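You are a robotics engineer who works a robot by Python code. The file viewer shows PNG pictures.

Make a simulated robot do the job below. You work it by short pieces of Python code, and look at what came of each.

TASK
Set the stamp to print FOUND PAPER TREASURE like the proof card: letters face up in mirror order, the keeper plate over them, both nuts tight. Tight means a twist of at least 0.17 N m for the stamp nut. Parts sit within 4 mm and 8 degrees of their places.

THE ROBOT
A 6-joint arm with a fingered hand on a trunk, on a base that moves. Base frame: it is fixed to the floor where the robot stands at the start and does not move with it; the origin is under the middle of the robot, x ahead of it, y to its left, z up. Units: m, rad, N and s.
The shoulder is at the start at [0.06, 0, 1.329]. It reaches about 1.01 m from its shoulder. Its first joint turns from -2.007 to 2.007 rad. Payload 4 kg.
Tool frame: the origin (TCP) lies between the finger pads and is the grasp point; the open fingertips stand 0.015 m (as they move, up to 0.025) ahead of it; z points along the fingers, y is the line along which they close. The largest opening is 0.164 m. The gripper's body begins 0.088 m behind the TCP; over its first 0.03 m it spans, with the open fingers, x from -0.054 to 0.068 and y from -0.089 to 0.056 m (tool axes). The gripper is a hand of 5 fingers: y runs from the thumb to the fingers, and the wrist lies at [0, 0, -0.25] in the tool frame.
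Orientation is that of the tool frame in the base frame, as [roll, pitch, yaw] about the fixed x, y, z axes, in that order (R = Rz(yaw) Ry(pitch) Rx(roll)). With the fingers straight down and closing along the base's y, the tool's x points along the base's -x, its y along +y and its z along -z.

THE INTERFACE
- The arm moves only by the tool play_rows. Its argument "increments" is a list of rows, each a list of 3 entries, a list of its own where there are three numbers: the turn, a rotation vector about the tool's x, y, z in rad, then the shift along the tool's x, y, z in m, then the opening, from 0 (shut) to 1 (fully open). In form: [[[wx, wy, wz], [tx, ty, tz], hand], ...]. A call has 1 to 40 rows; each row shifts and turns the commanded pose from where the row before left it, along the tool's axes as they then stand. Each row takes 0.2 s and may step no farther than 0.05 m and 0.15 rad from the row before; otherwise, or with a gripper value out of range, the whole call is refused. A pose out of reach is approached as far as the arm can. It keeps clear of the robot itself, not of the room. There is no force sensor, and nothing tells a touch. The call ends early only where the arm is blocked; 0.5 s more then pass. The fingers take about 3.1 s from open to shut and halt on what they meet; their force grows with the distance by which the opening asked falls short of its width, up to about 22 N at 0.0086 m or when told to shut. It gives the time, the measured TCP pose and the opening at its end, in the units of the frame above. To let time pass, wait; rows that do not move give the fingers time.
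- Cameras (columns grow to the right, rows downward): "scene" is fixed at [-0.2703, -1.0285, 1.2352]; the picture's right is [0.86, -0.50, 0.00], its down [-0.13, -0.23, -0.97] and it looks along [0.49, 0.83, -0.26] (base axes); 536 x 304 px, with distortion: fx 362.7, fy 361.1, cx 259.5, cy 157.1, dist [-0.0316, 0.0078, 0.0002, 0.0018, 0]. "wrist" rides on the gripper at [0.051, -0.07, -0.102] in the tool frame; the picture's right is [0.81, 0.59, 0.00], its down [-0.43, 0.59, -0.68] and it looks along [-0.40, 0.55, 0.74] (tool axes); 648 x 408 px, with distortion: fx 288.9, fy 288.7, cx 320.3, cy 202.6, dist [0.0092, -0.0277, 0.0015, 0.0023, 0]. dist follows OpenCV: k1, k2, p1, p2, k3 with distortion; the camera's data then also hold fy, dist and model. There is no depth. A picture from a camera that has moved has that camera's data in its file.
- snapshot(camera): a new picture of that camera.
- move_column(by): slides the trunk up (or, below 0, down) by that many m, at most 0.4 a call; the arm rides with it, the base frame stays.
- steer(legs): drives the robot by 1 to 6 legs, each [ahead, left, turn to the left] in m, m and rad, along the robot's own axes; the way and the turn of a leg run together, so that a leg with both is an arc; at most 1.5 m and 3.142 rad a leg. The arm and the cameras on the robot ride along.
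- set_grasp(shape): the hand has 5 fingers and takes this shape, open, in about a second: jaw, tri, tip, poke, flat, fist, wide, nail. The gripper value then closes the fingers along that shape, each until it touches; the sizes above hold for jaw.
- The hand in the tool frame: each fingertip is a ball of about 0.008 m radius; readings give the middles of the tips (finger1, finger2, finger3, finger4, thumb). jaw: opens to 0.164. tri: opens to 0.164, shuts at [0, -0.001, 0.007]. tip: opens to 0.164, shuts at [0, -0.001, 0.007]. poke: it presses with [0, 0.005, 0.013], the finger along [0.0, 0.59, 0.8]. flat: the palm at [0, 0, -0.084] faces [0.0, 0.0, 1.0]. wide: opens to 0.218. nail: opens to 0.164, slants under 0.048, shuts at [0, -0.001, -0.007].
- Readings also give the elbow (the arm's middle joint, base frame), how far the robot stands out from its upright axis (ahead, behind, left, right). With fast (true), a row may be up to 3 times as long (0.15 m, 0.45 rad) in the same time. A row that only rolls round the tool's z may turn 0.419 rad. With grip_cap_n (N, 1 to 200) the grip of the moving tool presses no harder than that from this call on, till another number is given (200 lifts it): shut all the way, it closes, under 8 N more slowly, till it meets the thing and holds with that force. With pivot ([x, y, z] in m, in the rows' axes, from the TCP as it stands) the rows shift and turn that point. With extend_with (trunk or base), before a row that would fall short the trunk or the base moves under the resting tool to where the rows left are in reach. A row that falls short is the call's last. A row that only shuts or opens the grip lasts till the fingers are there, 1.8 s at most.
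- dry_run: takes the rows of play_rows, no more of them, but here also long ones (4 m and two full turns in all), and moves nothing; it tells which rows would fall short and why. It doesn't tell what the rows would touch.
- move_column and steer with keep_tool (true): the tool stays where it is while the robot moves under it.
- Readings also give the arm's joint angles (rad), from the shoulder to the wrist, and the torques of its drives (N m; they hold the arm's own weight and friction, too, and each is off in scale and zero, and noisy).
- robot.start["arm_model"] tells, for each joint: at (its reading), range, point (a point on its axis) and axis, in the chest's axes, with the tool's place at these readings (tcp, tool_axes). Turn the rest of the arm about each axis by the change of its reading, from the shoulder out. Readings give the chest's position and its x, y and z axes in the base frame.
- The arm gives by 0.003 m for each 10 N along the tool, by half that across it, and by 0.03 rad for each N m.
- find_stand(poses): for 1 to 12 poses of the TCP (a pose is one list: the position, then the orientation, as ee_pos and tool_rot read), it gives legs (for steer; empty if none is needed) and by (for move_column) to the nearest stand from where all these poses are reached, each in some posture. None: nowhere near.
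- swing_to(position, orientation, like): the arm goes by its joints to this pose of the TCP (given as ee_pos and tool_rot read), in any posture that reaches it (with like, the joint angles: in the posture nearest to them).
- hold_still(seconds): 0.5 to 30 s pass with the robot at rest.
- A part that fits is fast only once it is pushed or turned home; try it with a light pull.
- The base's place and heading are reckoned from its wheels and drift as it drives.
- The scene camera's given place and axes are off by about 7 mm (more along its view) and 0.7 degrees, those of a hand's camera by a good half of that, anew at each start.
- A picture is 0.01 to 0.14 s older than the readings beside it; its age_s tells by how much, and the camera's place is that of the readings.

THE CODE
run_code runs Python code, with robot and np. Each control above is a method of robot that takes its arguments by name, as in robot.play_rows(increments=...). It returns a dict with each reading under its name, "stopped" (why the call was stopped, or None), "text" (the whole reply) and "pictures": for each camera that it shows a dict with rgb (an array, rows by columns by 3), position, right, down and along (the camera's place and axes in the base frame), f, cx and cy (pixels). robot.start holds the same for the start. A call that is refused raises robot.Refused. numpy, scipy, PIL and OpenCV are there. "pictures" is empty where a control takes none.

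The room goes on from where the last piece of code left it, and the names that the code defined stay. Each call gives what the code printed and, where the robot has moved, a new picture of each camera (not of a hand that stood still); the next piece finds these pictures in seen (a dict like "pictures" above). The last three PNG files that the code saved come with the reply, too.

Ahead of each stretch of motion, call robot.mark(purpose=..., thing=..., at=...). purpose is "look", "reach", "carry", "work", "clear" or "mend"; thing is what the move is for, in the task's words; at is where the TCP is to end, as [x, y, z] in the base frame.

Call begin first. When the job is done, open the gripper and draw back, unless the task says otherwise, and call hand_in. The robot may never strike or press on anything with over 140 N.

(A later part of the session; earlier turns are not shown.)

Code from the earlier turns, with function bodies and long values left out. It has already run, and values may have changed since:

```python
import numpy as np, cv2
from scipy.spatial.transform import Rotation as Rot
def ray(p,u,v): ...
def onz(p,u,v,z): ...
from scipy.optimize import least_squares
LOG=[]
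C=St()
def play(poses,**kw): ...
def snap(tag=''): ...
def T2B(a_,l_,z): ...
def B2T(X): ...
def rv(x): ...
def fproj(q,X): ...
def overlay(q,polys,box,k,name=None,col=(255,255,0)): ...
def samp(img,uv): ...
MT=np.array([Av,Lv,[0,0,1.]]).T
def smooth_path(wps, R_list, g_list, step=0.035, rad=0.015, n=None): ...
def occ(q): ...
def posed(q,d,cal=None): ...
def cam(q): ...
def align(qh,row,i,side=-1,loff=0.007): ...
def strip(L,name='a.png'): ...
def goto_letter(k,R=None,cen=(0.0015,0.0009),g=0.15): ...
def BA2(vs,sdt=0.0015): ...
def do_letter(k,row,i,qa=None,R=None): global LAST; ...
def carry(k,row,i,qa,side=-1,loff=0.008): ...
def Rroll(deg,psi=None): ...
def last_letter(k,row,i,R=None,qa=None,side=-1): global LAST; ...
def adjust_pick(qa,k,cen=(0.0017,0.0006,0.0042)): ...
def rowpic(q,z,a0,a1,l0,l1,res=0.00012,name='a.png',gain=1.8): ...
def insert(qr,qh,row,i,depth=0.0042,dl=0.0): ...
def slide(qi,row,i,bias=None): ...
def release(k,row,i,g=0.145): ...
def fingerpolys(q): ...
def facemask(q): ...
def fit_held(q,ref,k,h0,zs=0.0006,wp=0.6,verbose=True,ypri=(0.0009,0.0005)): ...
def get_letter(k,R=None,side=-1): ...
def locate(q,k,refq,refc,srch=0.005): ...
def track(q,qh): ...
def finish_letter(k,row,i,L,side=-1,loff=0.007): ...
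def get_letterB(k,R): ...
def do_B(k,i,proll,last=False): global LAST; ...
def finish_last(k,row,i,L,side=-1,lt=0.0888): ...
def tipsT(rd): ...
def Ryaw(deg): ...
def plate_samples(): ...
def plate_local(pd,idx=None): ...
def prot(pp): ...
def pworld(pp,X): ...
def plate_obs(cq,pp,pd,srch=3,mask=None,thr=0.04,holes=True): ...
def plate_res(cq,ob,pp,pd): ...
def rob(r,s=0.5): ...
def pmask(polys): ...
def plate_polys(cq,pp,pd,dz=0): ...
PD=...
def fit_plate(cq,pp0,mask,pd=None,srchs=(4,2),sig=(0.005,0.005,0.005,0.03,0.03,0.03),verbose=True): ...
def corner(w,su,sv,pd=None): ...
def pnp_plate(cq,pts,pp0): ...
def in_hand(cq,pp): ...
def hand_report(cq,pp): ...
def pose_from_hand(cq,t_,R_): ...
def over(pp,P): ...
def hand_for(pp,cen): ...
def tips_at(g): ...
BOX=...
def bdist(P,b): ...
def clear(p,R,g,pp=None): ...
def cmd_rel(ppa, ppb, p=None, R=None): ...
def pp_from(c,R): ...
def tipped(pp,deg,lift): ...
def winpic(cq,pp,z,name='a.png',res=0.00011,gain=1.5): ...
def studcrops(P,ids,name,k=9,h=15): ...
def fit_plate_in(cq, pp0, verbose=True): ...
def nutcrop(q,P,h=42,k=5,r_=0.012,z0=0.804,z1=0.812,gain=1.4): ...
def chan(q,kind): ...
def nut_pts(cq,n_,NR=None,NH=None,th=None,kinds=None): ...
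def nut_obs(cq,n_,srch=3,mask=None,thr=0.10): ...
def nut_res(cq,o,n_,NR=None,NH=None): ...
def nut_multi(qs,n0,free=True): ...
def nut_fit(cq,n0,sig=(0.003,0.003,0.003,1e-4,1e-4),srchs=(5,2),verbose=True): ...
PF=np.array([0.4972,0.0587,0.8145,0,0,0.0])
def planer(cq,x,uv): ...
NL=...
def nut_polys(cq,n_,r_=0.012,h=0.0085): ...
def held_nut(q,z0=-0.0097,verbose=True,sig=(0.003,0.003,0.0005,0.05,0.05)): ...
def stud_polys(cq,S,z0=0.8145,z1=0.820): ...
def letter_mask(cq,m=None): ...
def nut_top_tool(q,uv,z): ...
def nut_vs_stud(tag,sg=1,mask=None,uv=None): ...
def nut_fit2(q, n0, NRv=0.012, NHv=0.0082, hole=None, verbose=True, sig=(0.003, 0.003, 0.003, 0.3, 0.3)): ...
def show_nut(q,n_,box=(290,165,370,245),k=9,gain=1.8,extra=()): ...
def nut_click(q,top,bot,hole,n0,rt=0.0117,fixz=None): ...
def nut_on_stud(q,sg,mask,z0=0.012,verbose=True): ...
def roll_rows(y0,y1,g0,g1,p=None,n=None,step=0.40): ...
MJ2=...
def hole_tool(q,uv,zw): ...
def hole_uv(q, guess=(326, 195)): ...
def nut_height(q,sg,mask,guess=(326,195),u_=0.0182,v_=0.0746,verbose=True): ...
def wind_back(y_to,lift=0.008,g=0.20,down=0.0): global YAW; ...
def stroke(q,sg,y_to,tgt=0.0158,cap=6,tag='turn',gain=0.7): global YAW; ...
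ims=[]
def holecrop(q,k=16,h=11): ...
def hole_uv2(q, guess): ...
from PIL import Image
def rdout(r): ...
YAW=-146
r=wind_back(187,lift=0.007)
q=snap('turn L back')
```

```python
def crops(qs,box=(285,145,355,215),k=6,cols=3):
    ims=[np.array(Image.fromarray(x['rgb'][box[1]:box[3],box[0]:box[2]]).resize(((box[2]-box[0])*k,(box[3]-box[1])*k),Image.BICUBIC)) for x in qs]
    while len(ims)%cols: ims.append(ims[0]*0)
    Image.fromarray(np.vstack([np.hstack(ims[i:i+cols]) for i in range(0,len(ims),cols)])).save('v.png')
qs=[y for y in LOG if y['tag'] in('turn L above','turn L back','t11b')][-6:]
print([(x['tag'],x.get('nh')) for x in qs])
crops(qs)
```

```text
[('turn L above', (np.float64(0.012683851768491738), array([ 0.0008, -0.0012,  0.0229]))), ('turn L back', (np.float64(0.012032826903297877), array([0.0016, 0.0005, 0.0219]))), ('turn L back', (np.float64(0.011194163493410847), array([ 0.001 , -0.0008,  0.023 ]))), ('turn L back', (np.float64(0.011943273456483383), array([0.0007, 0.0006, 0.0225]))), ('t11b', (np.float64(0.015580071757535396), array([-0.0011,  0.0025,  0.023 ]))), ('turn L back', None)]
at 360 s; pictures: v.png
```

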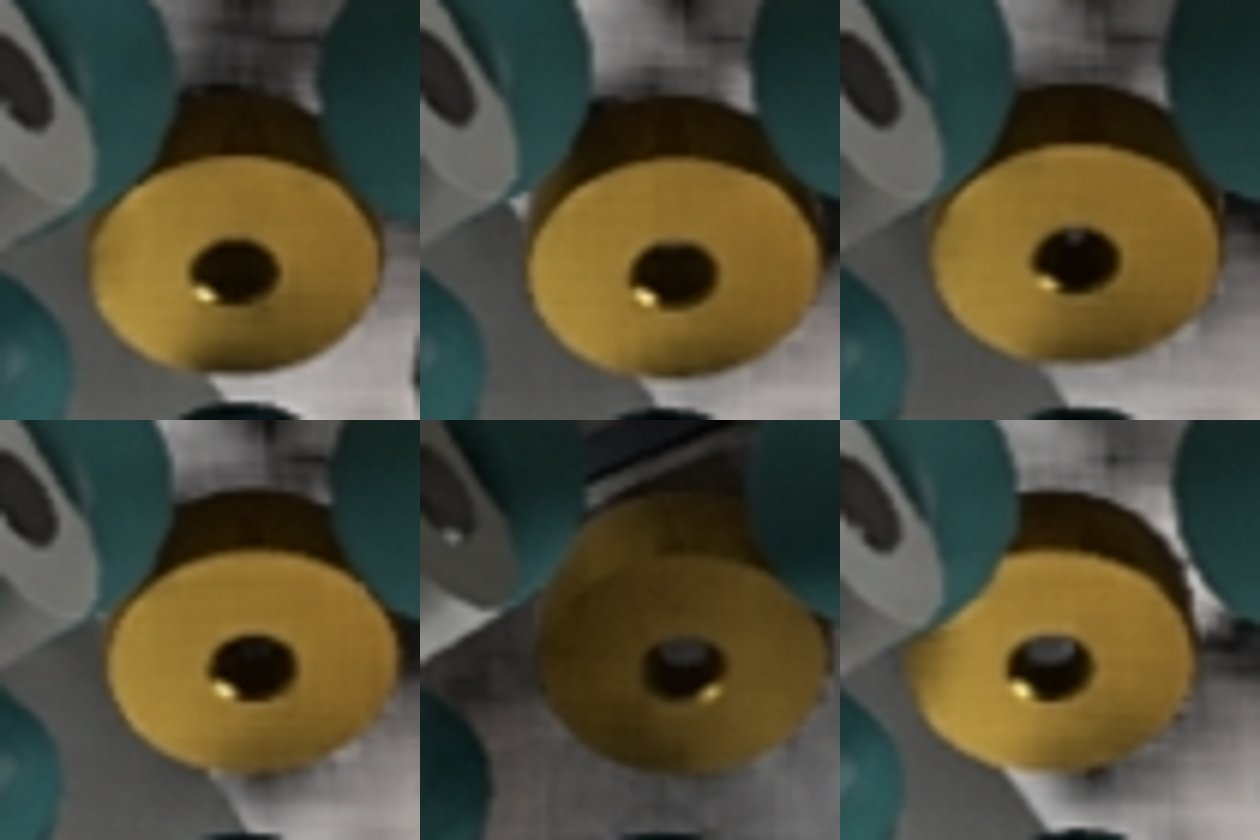

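```python
def reg_on_letters(q0,q1,zt=0.829,verbose=True):
    c0=cam(q0);g0=cv2.cvtColor(q0['rgb'],cv2.COLOR_RGB2GRAY);g1=cv2.cvtColor(q1['rgb'],cv2.COLOR_RGB2GRAY)
    rgb=q0['rgb'].astype(int);m=((rgb[...,0]>rgb[...,1]+35)&(rgb[...,0]>120)&(rgb[...,2]>0.35*rgb[...,0])&(rgb[...,1]<0.72*rgb[...,0])).astype(np.uint8)
    m=cv2.morphologyEx(m,cv2.MORPH_CLOSE,np.ones((9,9),np.uint8));m=cv2.erode(m,np.ones((7,7),np.uint8));m[cv2.dilate((MJ2>0.1).astype(np.uint8),np.ones((9,9),np.uint8))>0]=0
    P=cv2.goodFeaturesToTrack(g0,200,0.03,4,mask=m)[:,0]
    X=np.array([onz(c0,*p,zt) for p in P]);T=B2T(X);ok=(T[:,0]>0.45)&(T[:,0]<0.545)&(T[:,1]>-0.01)&(T[:,1]<0.125);P,X=P[ok],X[ok]
    G=fproj(cam(q1),X).astype(np.float32)
    Q,st,er=cv2.calcOpticalFlowPyrLK(g0,g1,P.astype(np.float32),G.copy(),winSize=(11,11),maxLevel=2,flags=cv2.OPTFLOW_USE_INITIAL_FLOW);ok=(st[:,0]==1)&(er[:,0]<20)
    X,Q=X[ok],Q[ok]
    so=least_squares(lambda d:np.r_[((fproj(posed(q1,d),X)-Q)/0.2).ravel(),d/DS],np.zeros(6),x_scale=1e-3,loss='soft_l1')
    if verbose: print('n',len(X),'d',(so.x*1000).round(1),'med',np.median(np.abs(fproj(posed(q1,so.x),X)-Q)).round(2))
    return so.x
```

```text
at 360 s; pictures: none, as the robot has not moved
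```

```python
DS=np.array([0.0007]*3+[0.004]*3)
same=[x for x in qs if x['tag']!='t11b']
def top_edges(q,guess):
    # sub-pixel outline of the nut's bright top face
    rgb=q['rgb'].astype(np.float32);f=cv2.GaussianBlur(rgb[...,0]-0.8*rgb[...,2],(0,0),0.5);u0,v0=guess;P_=[]
    for th_ in np.radians(np.arange(0,360,4)):
        d=np.array([np.cos(th_)*24.5,np.sin(th_)*18.5]);ss=np.arange(0.72,1.25,0.005);P=np.array([u0,v0])+ss[:,None]*d;v=samp(f,P);hi=np.median(v[:15]);lo=np.median(v[-15:])
        if hi>lo+25: P_.append(P[np.argmax(v<(lo+hi)/2)])
    return np.array(P_)
res=[]
for x,gs in zip(same,[(324,190),(327,189),(324,187),(327,185),(320,185)]):
    d=reg_on_letters(same[0],x) if x is not same[0] else np.zeros(6)
    c=posed(x,d);E=top_edges(x,gs);res.append((c,E))
def rr_(c,E,a,l,z,R_):
    X=B2T(np.array([onz(c,*e,z) for e in E]));return (np.hypot(X[:,0]-a,X[:,1]-l)-R_)/1e-4
so=least_squares(lambda x:np.concatenate([rr_(c,E,x[0],x[1],x[3+i],x[2]) for i,(c,E) in enumerate(res)]+[[(x[3]-0.8274)/1e-5]]),np.r_[0.515,0.133,0.012,[0.826]*5],x_scale=1e-3,loss='cauchy')
print(so.x[:3].round(4),((so.x[3:]-0.8145)*1000).round(2),np.median(np.abs(so.fun)))
```

```text
n 30 d [-0.1 -0.1 -0.9 -1.2 -0.1 -1.7] med 0.05
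n 30 d [-0.7 -1.  -0.1 -2.6 -0.1 -2.1] med 0.1
n 30 d [-0.8  0.7 -2.1 -5.1  8.5  3.7] med 0.22
n 30 d [-1.5  1.9 -1.8 -5.2  5.6 10.4] med 0.16
[0.5227 0.1308 0.0107] [24.61 23.77 22.65 21.74 20.59] 1.4810810396961251
at 360 s; pictures: none, as the robot has not moved
```

```python
def nut_centre(q,guess,z):
    c=cam(q);E=top_edges(q,guess);X=B2T(np.array([onz(c,*e,z) for e in E]))
    so=least_squares(lambda x:(np.hypot(X[:,0]-x[0],X[:,1]-x[1])-x[2])/1.5e-4,np.r_[X[:,:2].mean(0),0.012],x_scale=1e-3,loss='cauchy')
    tp=B2T(c['tp']);print('nut centre',so.x.round(4),'TCP-nut mm',((tp[:2]-so.x[:2])*1000).round(1),'TCP z',tp[2].round(4),'n',len(E))
    return so.x,tp
for x,gs,z in zip(same,[(324,190),(327,189),(324,187),(327,185),(320,185)],[12.7,11.8,10.8,9.9,8.8]):
    ce,tp=nut_centre(x,gs,0.8145+z/1000);print('   cmd',B2T(x['cmd'][0]).round(4))
print([ (x['tag'],B2T(x['cmd'][0]).round(4)) for x in LOG[-16:]])
```

```text
nut centre [0.5137 0.1353 0.012 ] TCP-nut mm [ 1.  -2.1] TCP z 0.8381 n 87
   cmd [0.5169 0.1364 0.8375]
nut centre [0.5132 0.1356 0.0122] TCP-nut mm [ 2.2 -0.8] TCP z 0.8378 n 90
   cmd [0.5166 0.1371 0.8365]
nut centre [0.5139 0.1366 0.012 ] TCP-nut mm [ 1.3 -2. ] TCP z 0.838 n 90
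   cmd [0.516  0.1367 0.8374]
nut centre [0.5133 0.1352 0.0122] TCP-nut mm [ 1.2 -0.4] TCP z 0.8379 n 90
   cmd [0.5159 0.1373 0.8364]
nut centre [0.5149 0.1343 0.012 ] TCP-nut mm [ 0.2 -3.7] TCP z 0.8378 n 90
   cmd [0.5165 0.1344 0.8363]
[('turn L above', array([0.5169, 0.1364, 0.8375])), ('turn L closed', array([0.5166, 0.1377, 0.8315])), ('turn L half', array([0.5166, 0.1377, 0.8315])), ('turn L 1', array([0.5166, 0.1371, 0.8285])), ('turn L back', array([0.5166, 0.1371, 0.8365])), ('turn L 2', array([0.516 , 0.1367, 0.8304])), ('turn L back', array([0.516 , 0.1367, 0.8374])), ('turn L 3', array([0.5159, 0.1373, 0.8294])), ('turn L back', array([0.5159, 0.1373, 0.8364])), ('turn L 4', array([0.516 , 0.1369, 0.8291])), ('turn L check', array([0.516 , 0.1369, 0.8361])), ('t11b', array([0.516 , 0.1369, 0.8361])), ('t12', array([0.5165, 0.1344, 0.8293])), ('t13', array([0.5165, 0.1344, 0.8293])), ('t14', array([0.5165, 0.1344, 0.8293])), ('turn L back', array([0.5165, 0.1344, 0.8363]))]
at 360 s; pictures: none, as the robot has not moved
```

```python
tg=T2B(0.5163,0.1360,0.8296)
robot.mark(purpose='work',thing='stamp nut',at=[float(x) for x in tg])
play([(tg+[0,0,0.0025],C.R,0.195),(tg,C.R,0.185)])
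r=play([(tg,C.R,0.0)]+roll_rows(YAW,40,0,0,p=tg,step=0.412),grip_cap_n=9);YAW=40
rdout(r);q=snap('turn L 5a')
if r['joint torques'][6]<0.3:
    r=play(roll_rows(YAW,-60,0,0,p=tg,step=0.412));YAW=-60
    rdout(r);q=snap('turn L 5b')
```

```text
363.5 None rot [-8.1  2.1 12.8] pos [-0.9 -1.3  3.9] z 0.8335 
   ang [123.4  48.4 -22.9 -98.3 179.7] r [17.3 16.7 16.2 16.  17.4] tz [6.3 6.1 5.9 5.9 7.3] 
   tq [-0.65, -12.82, 1.71, -2.58, 0.48, 0.3, 0.34] q7 -0.358
at 364 s; pictures: scene, wrist
```

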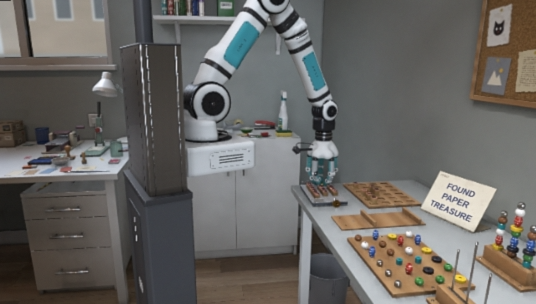

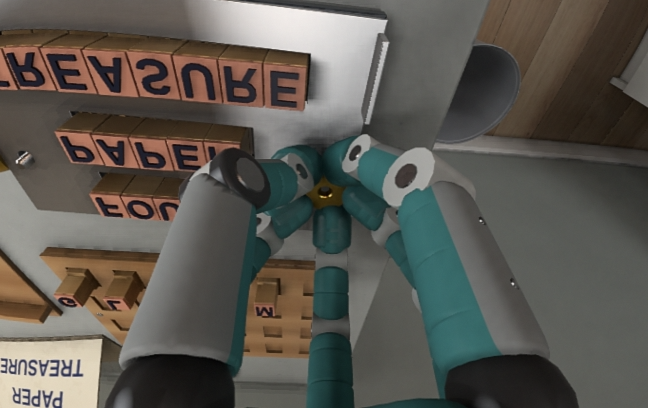

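```python
p0=C.p.copy();lo=p0-[0,0,0.0035]
robot.mark(purpose='work',thing='stamp nut',at=[float(x) for x in lo])
r=play([(p0-[0,0,0.002],C.R,0.0),(lo,Ryaw(YAW-4),0.0),(lo,Ryaw(YAW-12),0.0),(lo,Ryaw(YAW-20),0.0),(lo,Ryaw(YAW-25),0.0)],grip_cap_n=16);YAW-=25
rdout(r);q=snap('turn L tight')
```

```text
364.9 None rot [ 0.8 -1.7 16.1] pos [-0.3 -2.9  9.9] z 0.836 
   ang [122.3  56.4 -36.3 -99.3 180.5] r [15.1 15.  13.5 12.4 12.1] tz [5.8 5.8 5.3 5.2 3.4] 
   tq [-2.47, -6.7, 1.74, -0.58, 0.89, -0.47, 0.35] q7 0.051
at 365 s; pictures: scene, wrist
```

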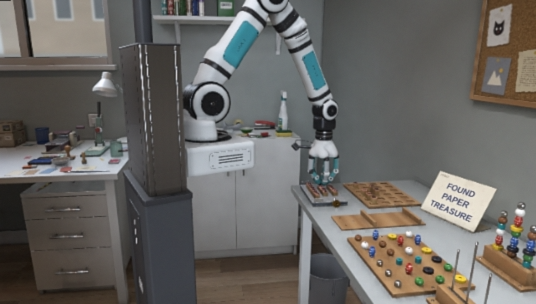

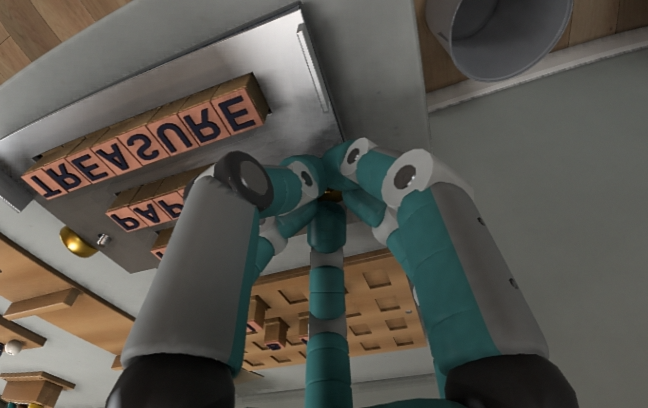

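```python
hi=T2B(0.5163,0.1357,0.8325);lo=T2B(0.5163,0.1357,0.8273)
robot.mark(purpose='work',thing='stamp nut',at=[float(x) for x in lo])
r=play([(hi,C.R,0.10),(hi,C.R,0.19),(hi-[0,0,0.002],Ryaw(6),0.19),(lo+[0,0,0.001],Ryaw(-3),0.185),(lo,Ryaw(-4),0.18)]);YAW=-4
rdout(r);q=snap('turn L low')
```

```text
Traceback (most recent call last):
  File "code186", line 4, in <module>
    r=play([(hi,C.R,0.10),(hi,C.R,0.19),(hi-[0,0,0.002],Ryaw(6),0.19),(lo+[0,0,0.001],Ryaw(-3),0.185),(lo,Ryaw(-4),0.18)]);YAW=-4
  File "code8", line 24, in play
    out=robot.play_rows(increments=rows_for(ch,C.p,C.R),**kw)
Refused: row 4 steps farther than a row can; nothing moved
at 365 s; pictures: scene, wrist
```

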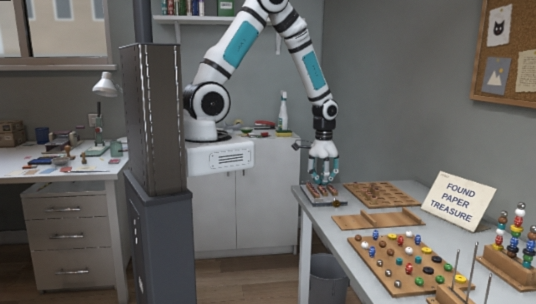

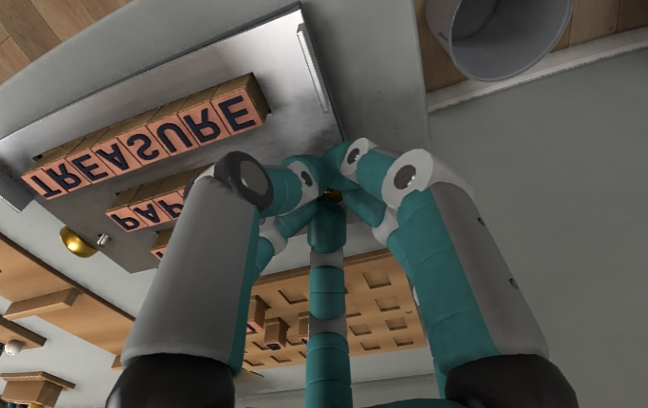

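```python
r=play([(hi,C.R,0.10),(hi,C.R,0.19),(hi-[0,0,0.002],Ryaw(8),0.19),(lo+[0,0,0.001],Ryaw(1),0.185),(lo,Ryaw(-4),0.18)]);YAW=-4
rdout(r);q=snap('turn L low')
```

```text
366.7 None rot [-4.3  4.9  5.7] pos [-2.6 -1.   3. ] z 0.8303 
   ang [ 110.7   36.6  -36.6 -106.5  177.7] r [21.  19.9 20.4 20.4 22. ] tz [6.4 6.4 5.9 6.  5.9] 
   tq [0.62, -14.13, 1.75, -4.17, 0.09, 0.02, 0.12] q7 0.41
at 367 s; pictures: scene, wrist
```

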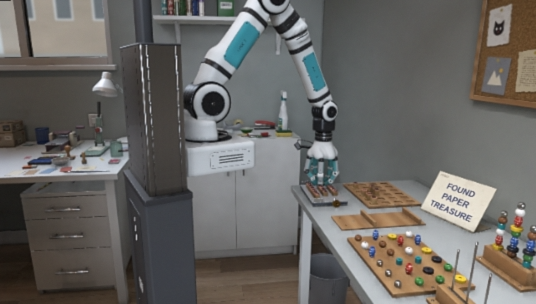

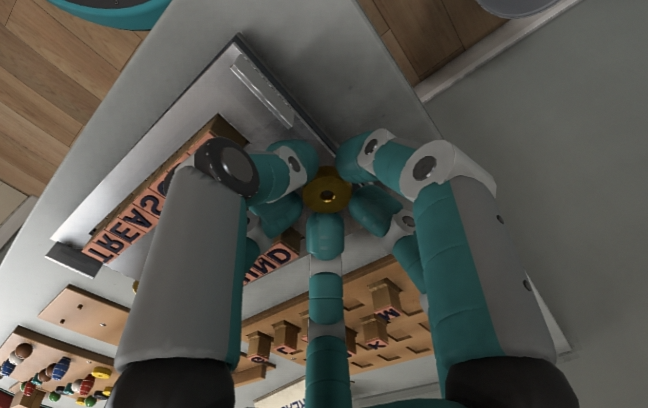

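```python
l2=lo-[0,0,0.0012]
r=play([(l2,C.R,0.0),(l2,Ryaw(-10),0.0),(l2,Ryaw(-20),0.0),(l2,Ryaw(-28),0.0)],grip_cap_n=15);YAW=-28
rdout(r);q=snap('turn L tight2')
```

```text
368.0 None rot [-5.3  0.7  7.6] pos [-2.1 -1.9  7.2] z 0.8333 
   ang [ 112.    49.7  -30.4 -108.4  180.8] r [16.3 16.5 16.  13.9 14.8] tz [6.  6.  5.1 4.8 5. ] 
   tq [0.55, -11.1, 1.66, -4.19, 0.02, -0.54, 0.33] q7 0.831
at 368 s; pictures: scene, wrist
```

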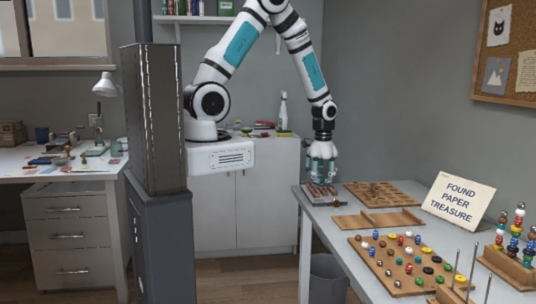

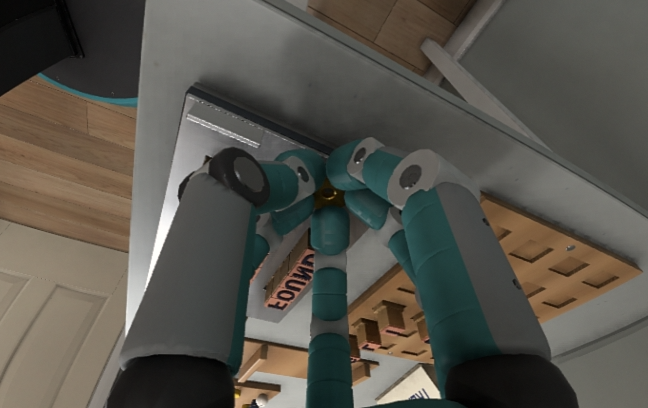

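```python
r=robot.hold_still(seconds=0.5);rdout(r)
r=robot.hold_still(seconds=0.5);rdout(r);C.last=r
```

```text
368.5 None rot [-6.4  5.   7.6] pos [-1.3 -1.   6. ] z 0.8321 
   ang [ 109.8   47.8  -33.6 -113.6  181. ] r [15.9 17.1 16.4 17.  16.8] tz [5.  6.1 6.1 4.8 5.9] 
   tq [0.95, -10.89, 1.81, -3.52, 0.07, -0.39, 0.31] q7 0.831
369.0 None rot [-5.8  4.3  7.6] pos [-1.2 -1.   6. ] z 0.8321 
   ang [ 109.8   47.8  -33.6 -113.6  181. ] r [15.9 17.1 16.4 17.  16.8] tz [5.  6.1 6.1 4.8 5.9] 
   tq [1.03, -11.47, 1.8, -3.26, 0.03, -0.23, 0.31] q7 0.831
at 369 s; pictures: scene, wrist
```

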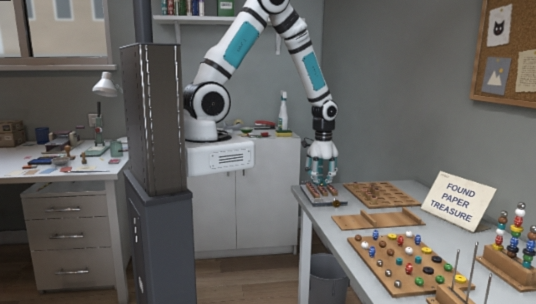

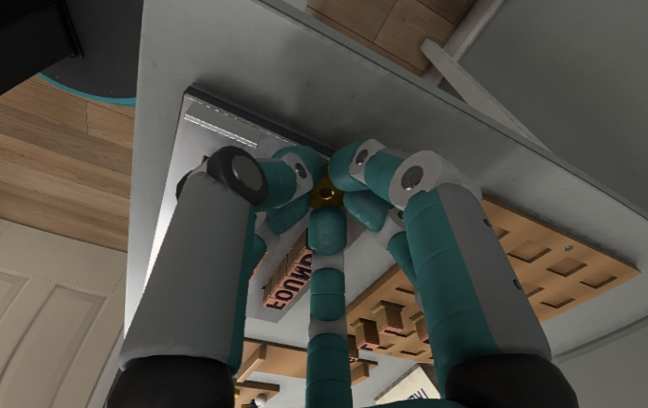

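```python
for q in LOG[-50:-14]:
    rd=q['rd'];ft=np.array(rd['fingertips'])*1000
    print(f"{q['tag']:16s}",'g',round(q['cmd'][2],2),'op',rd['opening'],'ee',B2T(rd['ee_pos']).round(4),'cmdz',q['cmd'][0][2].round(4),' '.join(str(x.round(0).astype(int).tolist()) for x in ft))
```

```text
plate near       g 0.81 op 0.1323 ee [ 0.5313 -0.0009  0.8374] cmdz 0.8371 [110, -36, -8] [43, 59, 7] [-43, 60, 6] [-112, -36, -11] [0, -74, 7]
plate around     g 0.79 op 0.1294 ee [0.5315 0.     0.8313] cmdz 0.8311 [112, -36, -11] [43, 59, 7] [-43, 59, 7] [-114, -38, -12] [0, -73, 7]
plate closed     g 0.72 op 0.1205 ee [ 0.531  -0.0005  0.833 ] cmdz 0.8311 [94, -31, 2] [40, 56, 6] [-40, 55, 7] [-111, -36, -9] [1, -69, 6]
plate closed     g 0.72 op 0.1218 ee [ 0.531  -0.0005  0.8331] cmdz 0.8311 [103, -34, -2] [41, 55, 6] [-42, 56, 7] [-111, -36, -9] [0, -70, 7]
plate lifted     g 0.72 op 0.1215 ee [0.5316 0.0001 0.8355] cmdz 0.8355 [103, -34, -2] [41, 55, 6] [-42, 56, 7] [-103, -34, -3] [0, -69, 6]
plate hover      g 0.72 op 0.1215 ee [0.503  0.0641 0.8395] cmdz 0.8392 [103, -34, -2] [41, 55, 6] [-42, 56, 7] [-103, -34, -3] [0, -69, 6]
plate low        g 0.72 op 0.1215 ee [0.505  0.0665 0.836 ] cmdz 0.8363 [103, -34, -2] [41, 55, 6] [-42, 56, 7] [-103, -34, -3] [0, -69, 6]
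plate threaded   g 0.72 op 0.1215 ee [0.5042 0.065  0.8293] cmdz 0.8293 [103, -34, -2] [41, 55, 6] [-42, 56, 7] [-103, -34, -3] [0, -69, 6]
plate on studs   g 0.72 op 0.1215 ee [0.502  0.0671 0.8229] cmdz 0.8228 [103, -34, -2] [41, 55, 6] [-42, 56, 7] [-103, -34, -3] [0, -69, 6]
plate released   g 0.8 op 0.1311 ee [0.5046 0.0655 0.8197] cmdz 0.8188 [106, -35, -5] [43, 59, 6] [-44, 59, 7] [-107, -35, -6] [0, -74, 6]
nut hover        g 0.21 op 0.0335 ee [ 0.5168 -0.1485  0.8446] cmdz 0.842 [24, -8, 7] [15, 20, 7] [-14, 20, 7] [-24, -8, 7] [0, -25, 8]
nut around       g 0.21 op 0.0335 ee [ 0.5182 -0.1477  0.8237] cmdz 0.819 [24, -8, 7] [15, 20, 7] [-14, 20, 7] [-24, -8, 7] [0, -25, 8]
nut around       g 0.19 op 0.0314 ee [ 0.5175 -0.1476  0.8213] cmdz 0.8154 [22, -7, 6] [13, 19, 6] [-13, 18, 6] [-22, -8, 6] [0, -22, 6]
nut closed       g 0.09 op 0.0184 ee [ 0.516  -0.1481  0.8222] cmdz 0.8154 [18, -6, 7] [11, 16, 7] [-11, 16, 7] [-17, -5, 8] [0, -19, 7]
nut lifted       g 0.09 op 0.0231 ee [ 0.5167 -0.1484  0.8299] cmdz 0.8274 [17, -6, 6] [11, 15, 6] [-11, 15, 7] [-16, -5, 4] [0, -18, 6]
nut lifted       g 0.09 op 0.0226 ee [ 0.518  -0.148   0.8318] cmdz 0.8299 [17, -6, 6] [11, 15, 6] [-11, 15, 7] [-17, -5, 5] [0, -18, 6]
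nut pressed      g 0.09 op 0.0231 ee [ 0.5177 -0.1475  0.8202] cmdz 0.8104 [17, -4, 6] [11, 15, 6] [-11, 15, 7] [-17, -6, 5] [0, -18, 6]
nut over stud    g 0.09 op 0.0214 ee [ 0.5145 -0.0163  0.8405] cmdz 0.8395 [15, -4, 6] [9, 13, 6] [-10, 14, 6] [-16, -5, 4] [0, -17, 6]
nut on table     g 0.09 op 0.0214 ee [ 0.5145 -0.0163  0.8405] cmdz 0.8395 [15, -4, 6] [9, 13, 6] [-10, 14, 6] [-16, -5, 4] [0, -17, 6]
nut2 hover       g 0.21 op 0.038 ee [ 0.658  -0.1688  0.8479] cmdz 0.845 [112, -37, -11] [15, 21, -8] [-14, 20, -8] [-112, -36, -11] [0, -30, -7]
nut2 around      g 0.21 op 0.0349 ee [ 0.6546 -0.1624  0.8061] cmdz 0.804 [112, -36, -11] [15, 21, -8] [-15, 20, -8] [-113, -37, -11] [1, -25, -8]
nut2 around      g 0.21 op 0.0351 ee [ 0.6564 -0.1642  0.8036] cmdz 0.802 [112, -36, -11] [15, 21, -8] [-14, 20, -8] [-113, -37, -11] [1, -25, -8]
nut2 closed      g 0.0 op 0.0239 ee [ 0.6569 -0.1641  0.8037] cmdz 0.802 [112, -36, -11] [12, 16, -9] [-12, 16, -8] [-113, -37, -11] [0, -19, -7]
nut2 lifted      g 0.0 op 0.0206 ee [ 0.6571 -0.1665  0.8142] cmdz 0.814 [102, -32, -2] [12, 16, -8] [-10, 14, -8] [-102, -33, -2] [0, -17, -8]
nut2 over stud   g 0.0 op 0.0203 ee [0.5155 0.133  0.8375] cmdz 0.8355 [96, -32, 1] [11, 16, -7] [-10, 14, -8] [-97, -32, 1] [0, -17, -7]
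nut2 low         g 0.0 op 0.0204 ee [0.5167 0.1333 0.8239] cmdz 0.8217 [96, -32, 1] [11, 16, -7] [-11, 14, -8] [-97, -32, 1] [1, -16, -8]
nut2 on          g 0.0 op 0.0204 ee [0.5174 0.1352 0.8208] cmdz 0.8167 [97, -33, 1] [10, 16, -8] [-11, 15, -7] [-97, -32, 1] [1, -16, -8]
nut2 on          g 0.0 op 0.0198 ee [0.516  0.1337 0.8208] cmdz 0.8172 [97, -33, 1] [11, 16, -8] [-10, 14, -8] [-97, -32, 1] [0, -18, -8]
nut2 left        g 0.29 op 0.0481 ee [0.5149 0.1322 0.8508] cmdz 0.8502 [113, -36, -12] [18, 26, -7] [-19, 26, -7] [-112, -37, -11] [0, -32, -7]
nut2 open        g 1.0 op 0.1563 ee [0.5149 0.1323 0.8507] cmdz 0.8502 [86, -28, 6] [53, 72, 8] [-52, 72, 7] [-87, -28, 6] [0, -88, 9]
turn L above     g 0.21 op 0.0378 ee [0.514  0.1332 0.8374] cmdz 0.8375 [21, -8, 3] [14, 17, 3] [-12, 16, 4] [-21, -7, 4] [-1, -23, 5]
turn L closed    g 0.0 op 0.0304 ee [0.5144 0.1351 0.8333] cmdz 0.8315 [18, -6, 4] [11, 14, 4] [-10, 14, 4] [-17, -6, 4] [0, -18, 4]
turn L half      g 0.0 op 0.0308 ee [0.5148 0.1343 0.8326] cmdz 0.8315 [17, -5, 4] [11, 14, 3] [-10, 14, 4] [-17, -6, 4] [0, -19, 4]
turn L 1         g 0.0 op 0.0311 ee [0.5133 0.134  0.8311] cmdz 0.8285 [17, -6, 4] [11, 14, 3] [-11, 13, 3] [-17, -6, 4] [0, -18, 4]
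turn L back      g 0.2 op 0.034 ee [0.5147 0.1353 0.8383] cmdz 0.8365 [23, -7, 7] [14, 20, 7] [-14, 19, 7] [-23, -7, 6] [0, -25, 6]
turn L 2         g 0.0 op 0.0284 ee [0.5139 0.1343 0.8312] cmdz 0.8304 [16, -6, 5] [11, 14, 5] [-11, 16, 5] [-18, -4, 5] [0, -19, 5]
at 369 s; pictures: none, as the robot has not moved
```

```python
p0=C.p.copy();l3=p0-[0,0,0.0055]
robot.mark(purpose='work',thing='stamp nut',at=[float(x) for x in l3])
r=play([(p0-[0,0,0.003],C.R,0.0),(l3,Ryaw(-32),0.0)]+roll_rows(-32,-76,0,0,p=l3,n=4),grip_cap_n=200);YAW=-76
rdout(r);q=snap('turn L tight3')
r=robot.hold_still(seconds=0.5);rdout(r);C.last=r
```

```text
370.5 None rot [-2.3  2.3 14.4] pos [-0.2 -1.6  9.7] z 0.8303 
   ang [138.7  60.3  -4.2 -81.6 179.7] r [16.5 16.1 17.9 18.4 17.6] tz [5.1 5.4 4.  5.1 7.1] 
   tq [0.75, -8.05, 1.71, -0.77, -0.06, -0.41, 0.4] q7 1.651
371.0 None rot [-2.3  2.3 14.4] pos [-0.1 -1.5  9.7] z 0.8303 
   ang [138.7  60.3  -4.2 -81.6 179.7] r [16.5 16.1 17.9 18.4 17.6] tz [5.1 5.4 4.  5.1 7.1] 
   tq [0.91, -7.69, 1.84, -1.06, 0.08, -0.23, 0.41] q7 1.653
at 371 s; pictures: scene, wrist
```

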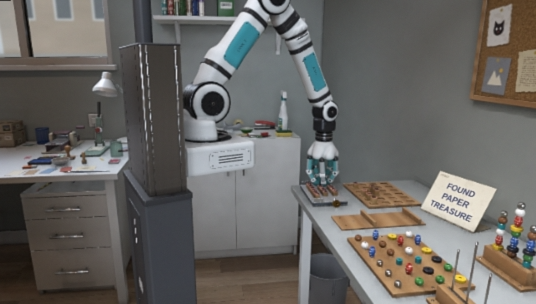

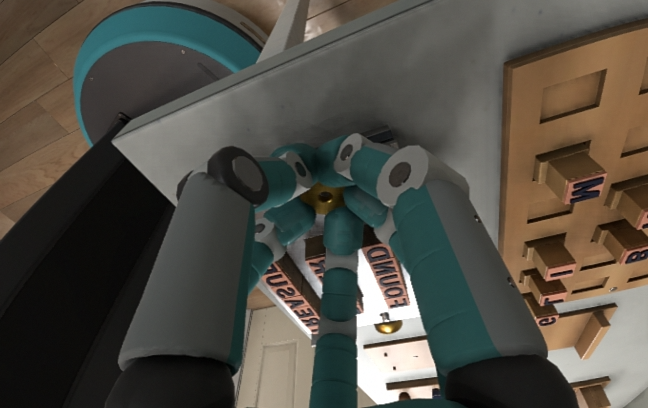

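```python
p0=C.p.copy();l4=p0+[0,0,0.004]
robot.mark(purpose='work',thing='stamp nut',at=[float(x) for x in l4])
r=play([(p0+[0,0,0.001*(i+1)],Ryaw(-76-7*(i+1)),0.0) for i in range(4)]);YAW=-104
rdout(r);q=snap('turn L tight4')
r=robot.hold_still(seconds=0.5);rdout(r);C.last=r
```

```text
372.3 None rot [-6.4 -2.8 12.1] pos [-0.4 -1.4  5.9] z 0.8305 
   ang [135.8  71.8  -1.  -86.  178.3] r [15.8 15.7 17.1 18.6 16.9] tz [5.  4.5 4.6 4.7 7. ] 
   tq [-1.04, -11.57, 1.83, -1.38, 0.5, 0.54, 0.36] q7 2.15
372.8 None rot [-6.4 -2.8 10.1] pos [-0.2 -1.1  5.9] z 0.8305 
   ang [135.8  73.   -1.  -81.1 179.3] r [15.8 15.7 17.1 18.7 16. ] tz [5.  2.9 4.6 5.1 6.2] 
   tq [-0.62, -11.17, 1.82, -1.16, 0.39, 0.71, 0.38] q7 2.152
at 373 s; pictures: scene, wrist
```

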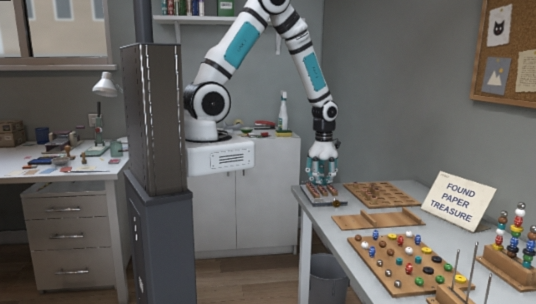

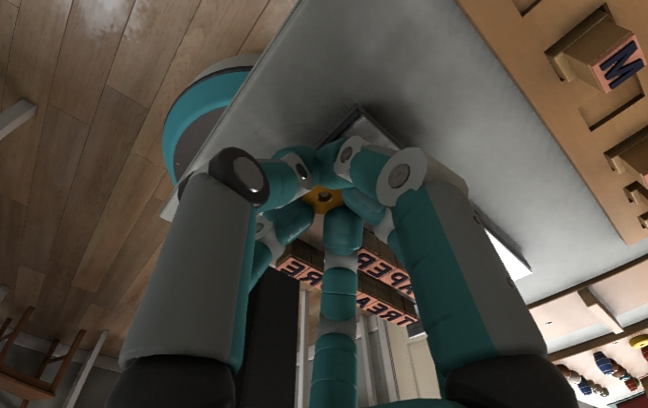

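```python
def yaw_of(R):
    y=B2T(R[:,1]);return np.degrees(np.arctan2(y[1],y[0]))
qs=[x for x in LOG if x['tag'] in('nut2 on','nut2 lifted','turn L low')]
for x in qs: print(x['tag'],yaw_of(x['cmd'][1]).round(1))
a=[x for x in LOG if x['tag']=='nut2 on'][-1]['rgb'];b=[x for x in LOG if x['tag']=='turn L 3'][-1]['rgb']
im=np.hstack([a[90:408,160:500],b[90:408,160:500]]);im=(255*(im/255.)**0.7).astype(np.uint8)
Image.fromarray(im).resize((im.shape[1]*2,im.shape[0]*2),Image.BICUBIC).save('v.png')
```

```text
nut2 lifted 99.0
nut2 on 50.0
nut2 on 50.0
turn L low -4.0
at 373 s; pictures: v.png
```

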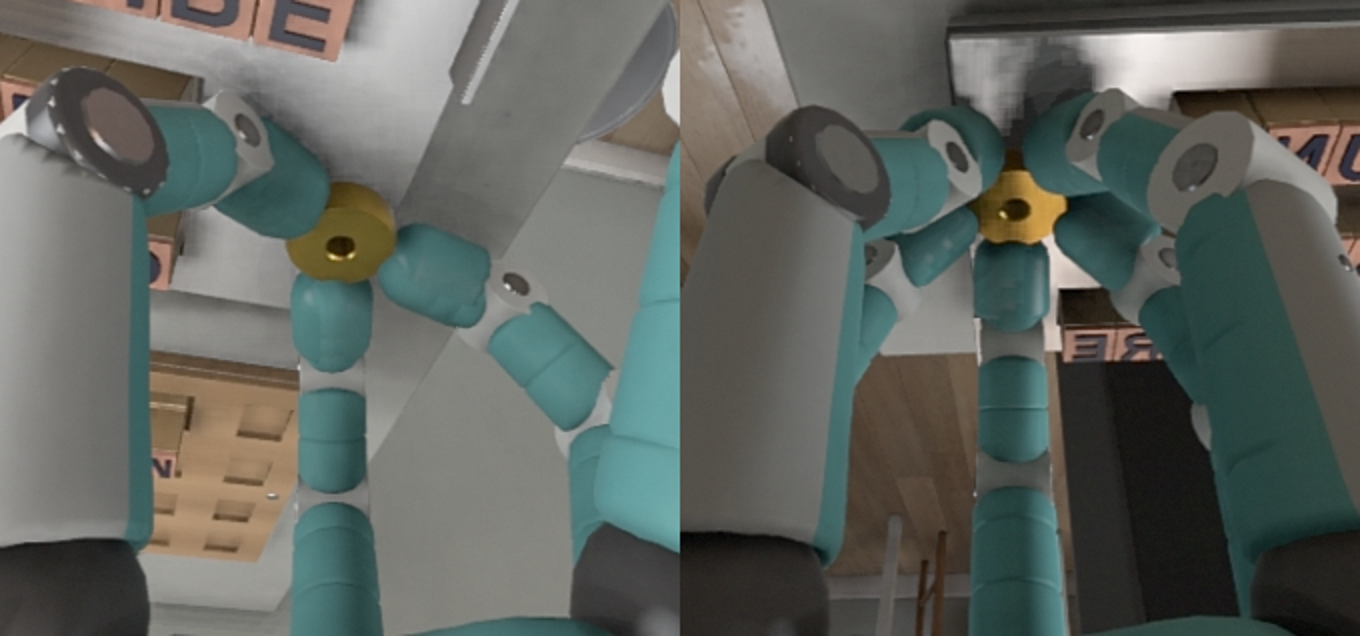

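```python
def joint_rz(q,uv,ang,off):
    c=cam(q);o,d=ray(c,*uv);o=c['tR'].T@(o-c['tp']);d=c['tR'].T@d
    e=np.array([np.sin(np.radians(ang)),np.cos(np.radians(ang)),0]);n=np.array([e[1],-e[0],0])
    n=n*np.sign(n@o);t=(off-n@o)/(n@d);X=o+d*t;return (np.array([X@e,X[2]])*1000).round(1)
qa=[x for x in LOG if x['tag']=='nut2 on'][-1];qb=[x for x in LOG if x['tag']=='turn L 3'][-1]
for off in(0.006,0.008):
    print('nail f2 DIP',joint_rz(qa,(418,233),36,off),'thumb DIP',joint_rz(qa,(283,154),180,off),'thumb PIP',joint_rz(qa,(218,152),180,off+0.002))
    print('jaw  f2 DIP',joint_rz(qb,(401.5,219),36,off),'thumb DIP',joint_rz(qb,(298.5,167),180,off),'thumb PIP',joint_rz(qb,(240,172),180,off+0.002))
print(qa['rd']['fingertips'],qb['rd']['fingertips'])
print(BOX)
```

```text
nail f2 DIP [ 40.9 -13. ] thumb DIP [ 36.6 -10.5] thumb PIP [ 59.  -39.2]
jaw  f2 DIP [34.2 -6.3] thumb DIP [27.8 -8.6] thumb PIP [ 51.7 -39.4]
nail f2 DIP [ 39.1 -15.2] thumb DIP [ 38.4 -14.5] thumb PIP [ 59.8 -42. ]
jaw  f2 DIP [32.5 -8.6] thumb DIP [ 30.  -12.6] thumb PIP [ 52.8 -42.2]
[[0.0974, -0.0326, 0.0007], [0.0111, 0.0158, -0.0083], [-0.0105, 0.0142, -0.0076], [-0.097, -0.0318, 0.0014], [0.0001, -0.0175, -0.0078]] [[0.0169, -0.0056, 0.0053], [0.0107, 0.0145, 0.0061], [-0.0102, 0.0147, 0.0061], [-0.0158, -0.0058, 0.0067], [-0.0005, -0.0181, 0.0056]]
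{'tray': ((0.605, 0.78), (-0.064, 0.16), (0.79, 0.8105)), 'spares': ((0.623, 0.68), (-0.052, 0.105), (0.79, 0.8295)), 'stamp': ((0.441, 0.5535), (-0.0295, 0.147), (0.79, 0.8115)), 'near': ((0.456, 0.472), (-0.0035, 0.121), (0.79, 0.8285)), 'mid': ((0.489, 0.505), (0.0195, 0.098), (0.79, 0.8285)), 'far': ((0.522, 0.5385), (0.0195, 0.098), (0.79, 0.8285)), 'board': ((0.465, 0.76), (-0.21, -0.107), (0.79, 0.804)), 'rail': ((0.563, 0.577), (-0.205, -0.112), (0.79, 0.82)), 'table': ((0.3, 1), (-1, 1), (0.7, 0.7995))}
at 373 s; pictures: none, as the robot has not moved
```

```python
hi=T2B(0.5160,0.1357,0.8305);lo=T2B(0.5160,0.1357,0.8237)
robot.mark(purpose='work',thing='stamp nut',at=[float(x) for x in lo])
r=play([(hi,C.R,0.10),(hi,C.R,0.185)]+roll_rows(YAW,-80,0.185,0.185,p=hi,n=2)+[(hi-[0,0,0.003],Ryaw(-80),0.16),(lo,Ryaw(-80),0.10),(lo,Ryaw(-80),0.0)]+[(lo,Ryaw(-80),0.0)]*4,grip_cap_n=200);YAW=-80
rdout(r)
r=play(roll_rows(YAW,-120,0,0,p=lo,n=2));YAW=-120
rdout(r);q=snap('turn L tight5')
r=robot.hold_still(seconds=0.5);rdout(r);C.last=r
```

```text
376.3 None rot [-4.9  4.  11.2] pos [ 0.  -2.6  5.6] z 0.8293 
   ang [ 106.9   35.3  -33.7 -110.4  180. ] r [16.2 14.2 14.4 14.9 18.9] tz [3.7 2.4 3.7 2.2 5. ] 
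   tq [0.26, -11.24, 1.76, -2.73, -0.14, -0.18, 0.17] q7 1.728
377.2 None rot [-0.1 -4.7 18.3] pos [-0.8 -1.9  9.6] z 0.8333 
   ang [127.9  57.3 -12.  -88.5 182.1] r [15.5 13.9 14.9 15.6 13.8] tz [3.5 4.  2.7 3.2 2.5] 
   tq [0.23, -7.76, 1.69, -2.36, 0.38, -0.64, 0.39] q7 2.409
377.7 None rot [-0.1 -4.7 18.3] pos [-0.8 -1.9  9.6] z 0.8333 
   ang [127.9  57.3 -12.  -88.5 182.1] r [15.5 13.9 14.9 15.6 13.8] tz [3.5 4.  2.7 3.2 2.5] 
   tq [-0.09, -8.27, 1.8, -2.08, 0.41, -0.66, 0.42] q7 2.409
at 378 s; pictures: scene, wrist
```

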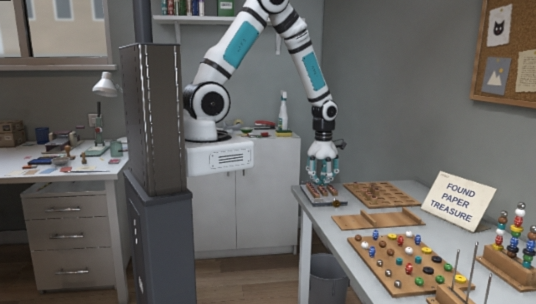

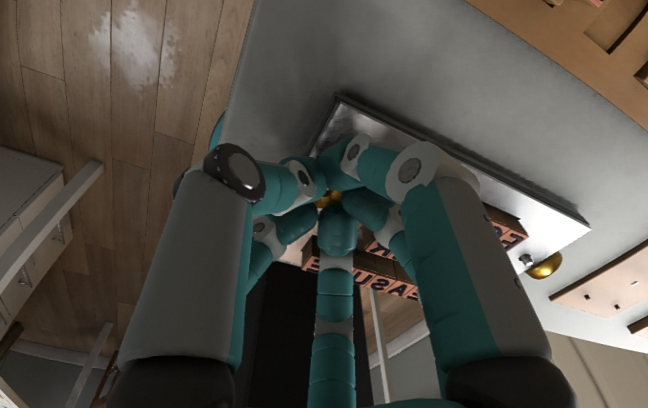

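```python
def Rtilt(yaw,t): return MT@rv([np.radians(t),0,0])@MT.T@Ryaw(yaw)
p0=C.p.copy();up=p0+[0,0,0.010]
robot.mark(purpose='clear',thing='stamp nut',at=[float(x) for x in up+[0,0,0.004]])
r=play([(p0+[0,0,0.005],C.R,0.10),(up,C.R,0.17),(up+[0,0,0.004],C.R,0.22)])
tg=T2B(0.514,-0.046,0.866);Rg=Rtilt(-18,7)
robot.mark(purpose='mend',thing='fallen stamp nut',at=[float(x) for x in tg])
path=smooth_path([C.p,T2B(0.516,0.1357,0.866),T2B(0.515,0.04,0.872),tg],[C.R,Rg],[0.22,0.85],n=19)
print(max(np.linalg.norm(Rot.from_matrix(a[1].T@b[1]).as_rotvec()) for a,b in zip(path,path[1:])))
# keep the fingers narrow until they are over the letters' tops
path=[(p,R,0.22 if p[2]<0.856 else g) for p,R,g in path]
r=play(path);YAW=-18
r=robot.set_grasp(shape='tip');C.last=r;C.g=1.0
rdout(r);q=snap('lean hover')
Image.fromarray(q['rgb']).resize((1296,816),Image.BICUBIC).save('v.png')
```

```text
0.1339088906411976
384.7 None rot [-1.8  7.5  5.8] pos [-0.3 -3.2  1.6] z 0.8676 
   ang [ 107.7   36.   -36.2 -107.8  180. ] r [114.6  90.   90.8 115.9  89.8] tz [ -7.    5.9   7.3 -10.1   6.6] 
   tq [0.09, -14.38, 1.69, -5.85, 0.11, 0.01, 0.17] q7 -0.059
at 385 s; pictures: scene, wrist, v.png
```

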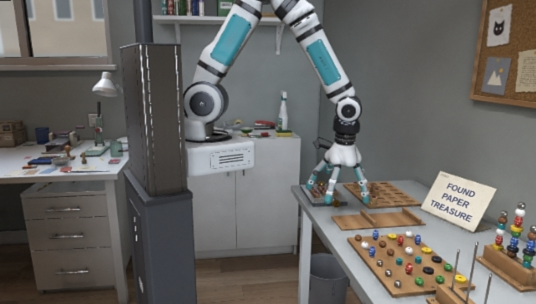

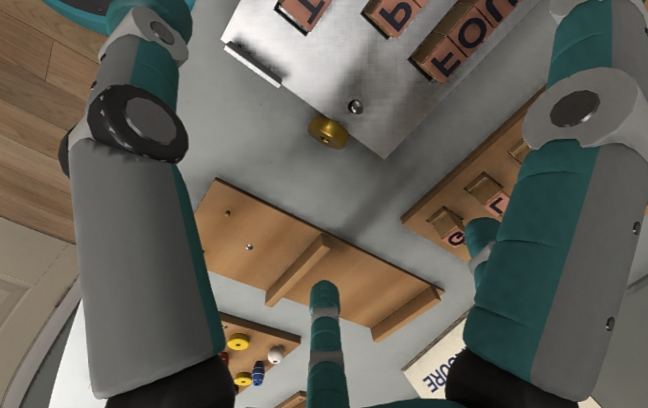

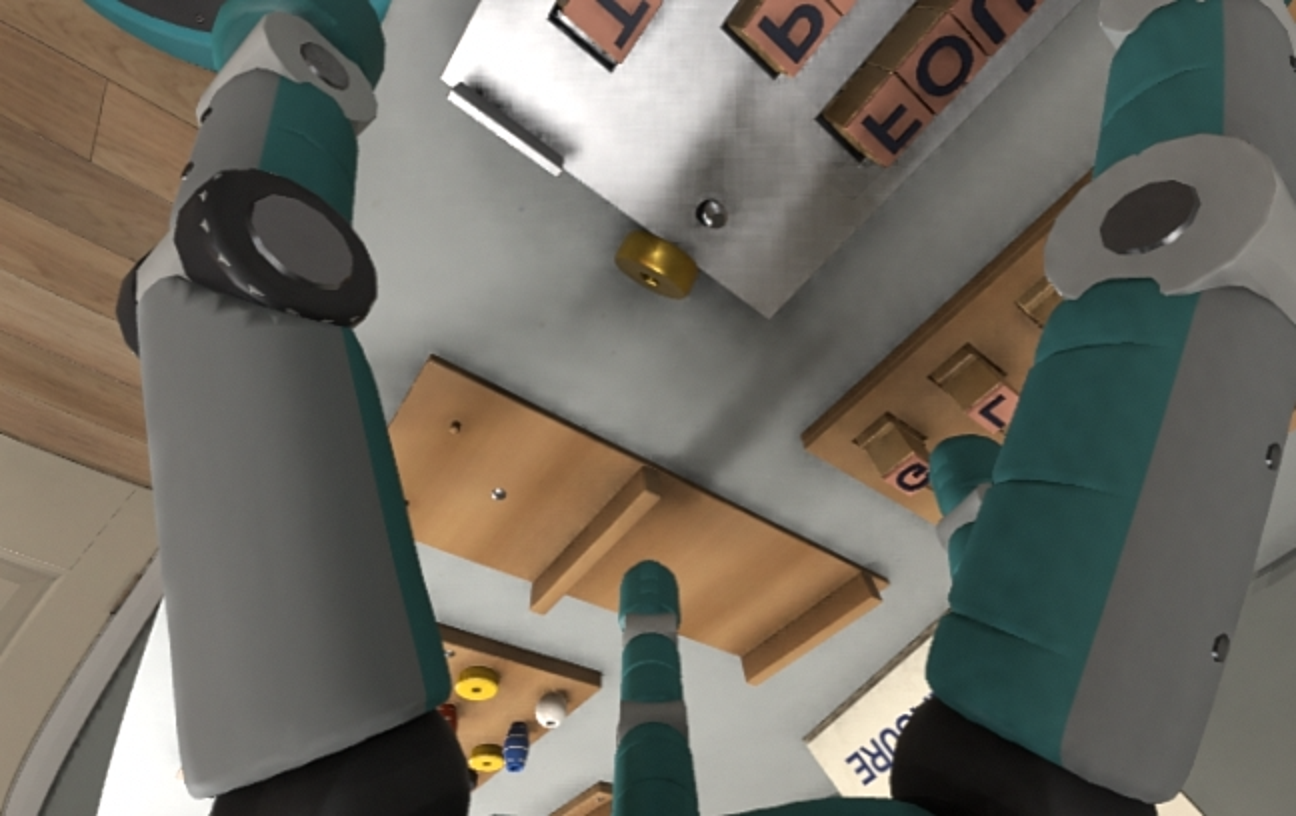

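```python
print(NL)
c=cam(q)
m0=np.zeros((408,648),np.float32)
cv2.fillPoly(m0,[np.array([[0,0],[200,0],[195,170],[230,350],[230,408],[0,408]]),np.array([[545,0],[648,0],[648,408],[440,408],[460,220],[520,100]])],1);cv2.circle(m0,(328,132),24,1,-1)
ppa,oa=fit_plate(c,PF,letter_mask(c,m0),srchs=(6,3,2),sig=(0.003,0.003,0.002,0.004,0.004,0.01))
n1=nut_fit(c,np.array(NL),sig=(0.003,0.003,0.001,0.05,0.1),srchs=(5,3,2))
print('stud',B2T(pworld(ppa,np.array([[0.0175,-0.0741,0]]))[0]).round(4),'plate end',B2T(pworld(ppa,np.array([[0.0175,-PD[5],0]]))[0]).round(4),PD)
```

```text
[ 0.5128 -0.0419  0.8185  0.9483  0.0091]
plate [0.4968 0.0593 0.8158] tilt deg [-0.04  0.14] yaw -1.15 n 57 med 0.1
nut [ 0.5108 -0.0415  0.8167] tilt [56.6 -1. ] top in tool [ 1.4 -3.1 51.7] n 66 med 0.16
stud [ 0.5128 -0.0151  0.8158] plate end [ 0.5126 -0.029   0.8158] [0.0092 0.0397 0.063  0.033  0.0557 0.088  0.0023 0.018  0.0742 0.0035]
at 385 s; pictures: none, as the robot has not moved
```

```python
_=overlay(q,nut_polys(c,n1)+plate_polys(c,ppa,PD),(270,70,400,170),9,'v.png')
# the nut's body centre, and its place relative to the plate
Rn=rv([n1[3],n1[4],0]);nb=n1[:3]-Rn[:,2]*0.00425;print(nb.round(4),Rn[:,2].round(3),'lowest',(nb[2]-0.012*np.sin(n1[3])-0.00425*np.cos(n1[3])).round(4))
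print('TCP(cam)',B2T(c['tp']).round(4),'cmd',B2T(C.p).round(4))
```

```text
[ 0.5109 -0.0379  0.8143] [-0.015 -0.834  0.551] lowest 0.802
TCP(cam) [ 0.5137 -0.0497  0.8677] cmd [ 0.514 -0.046  0.866]
at 385 s; pictures: v.png
```

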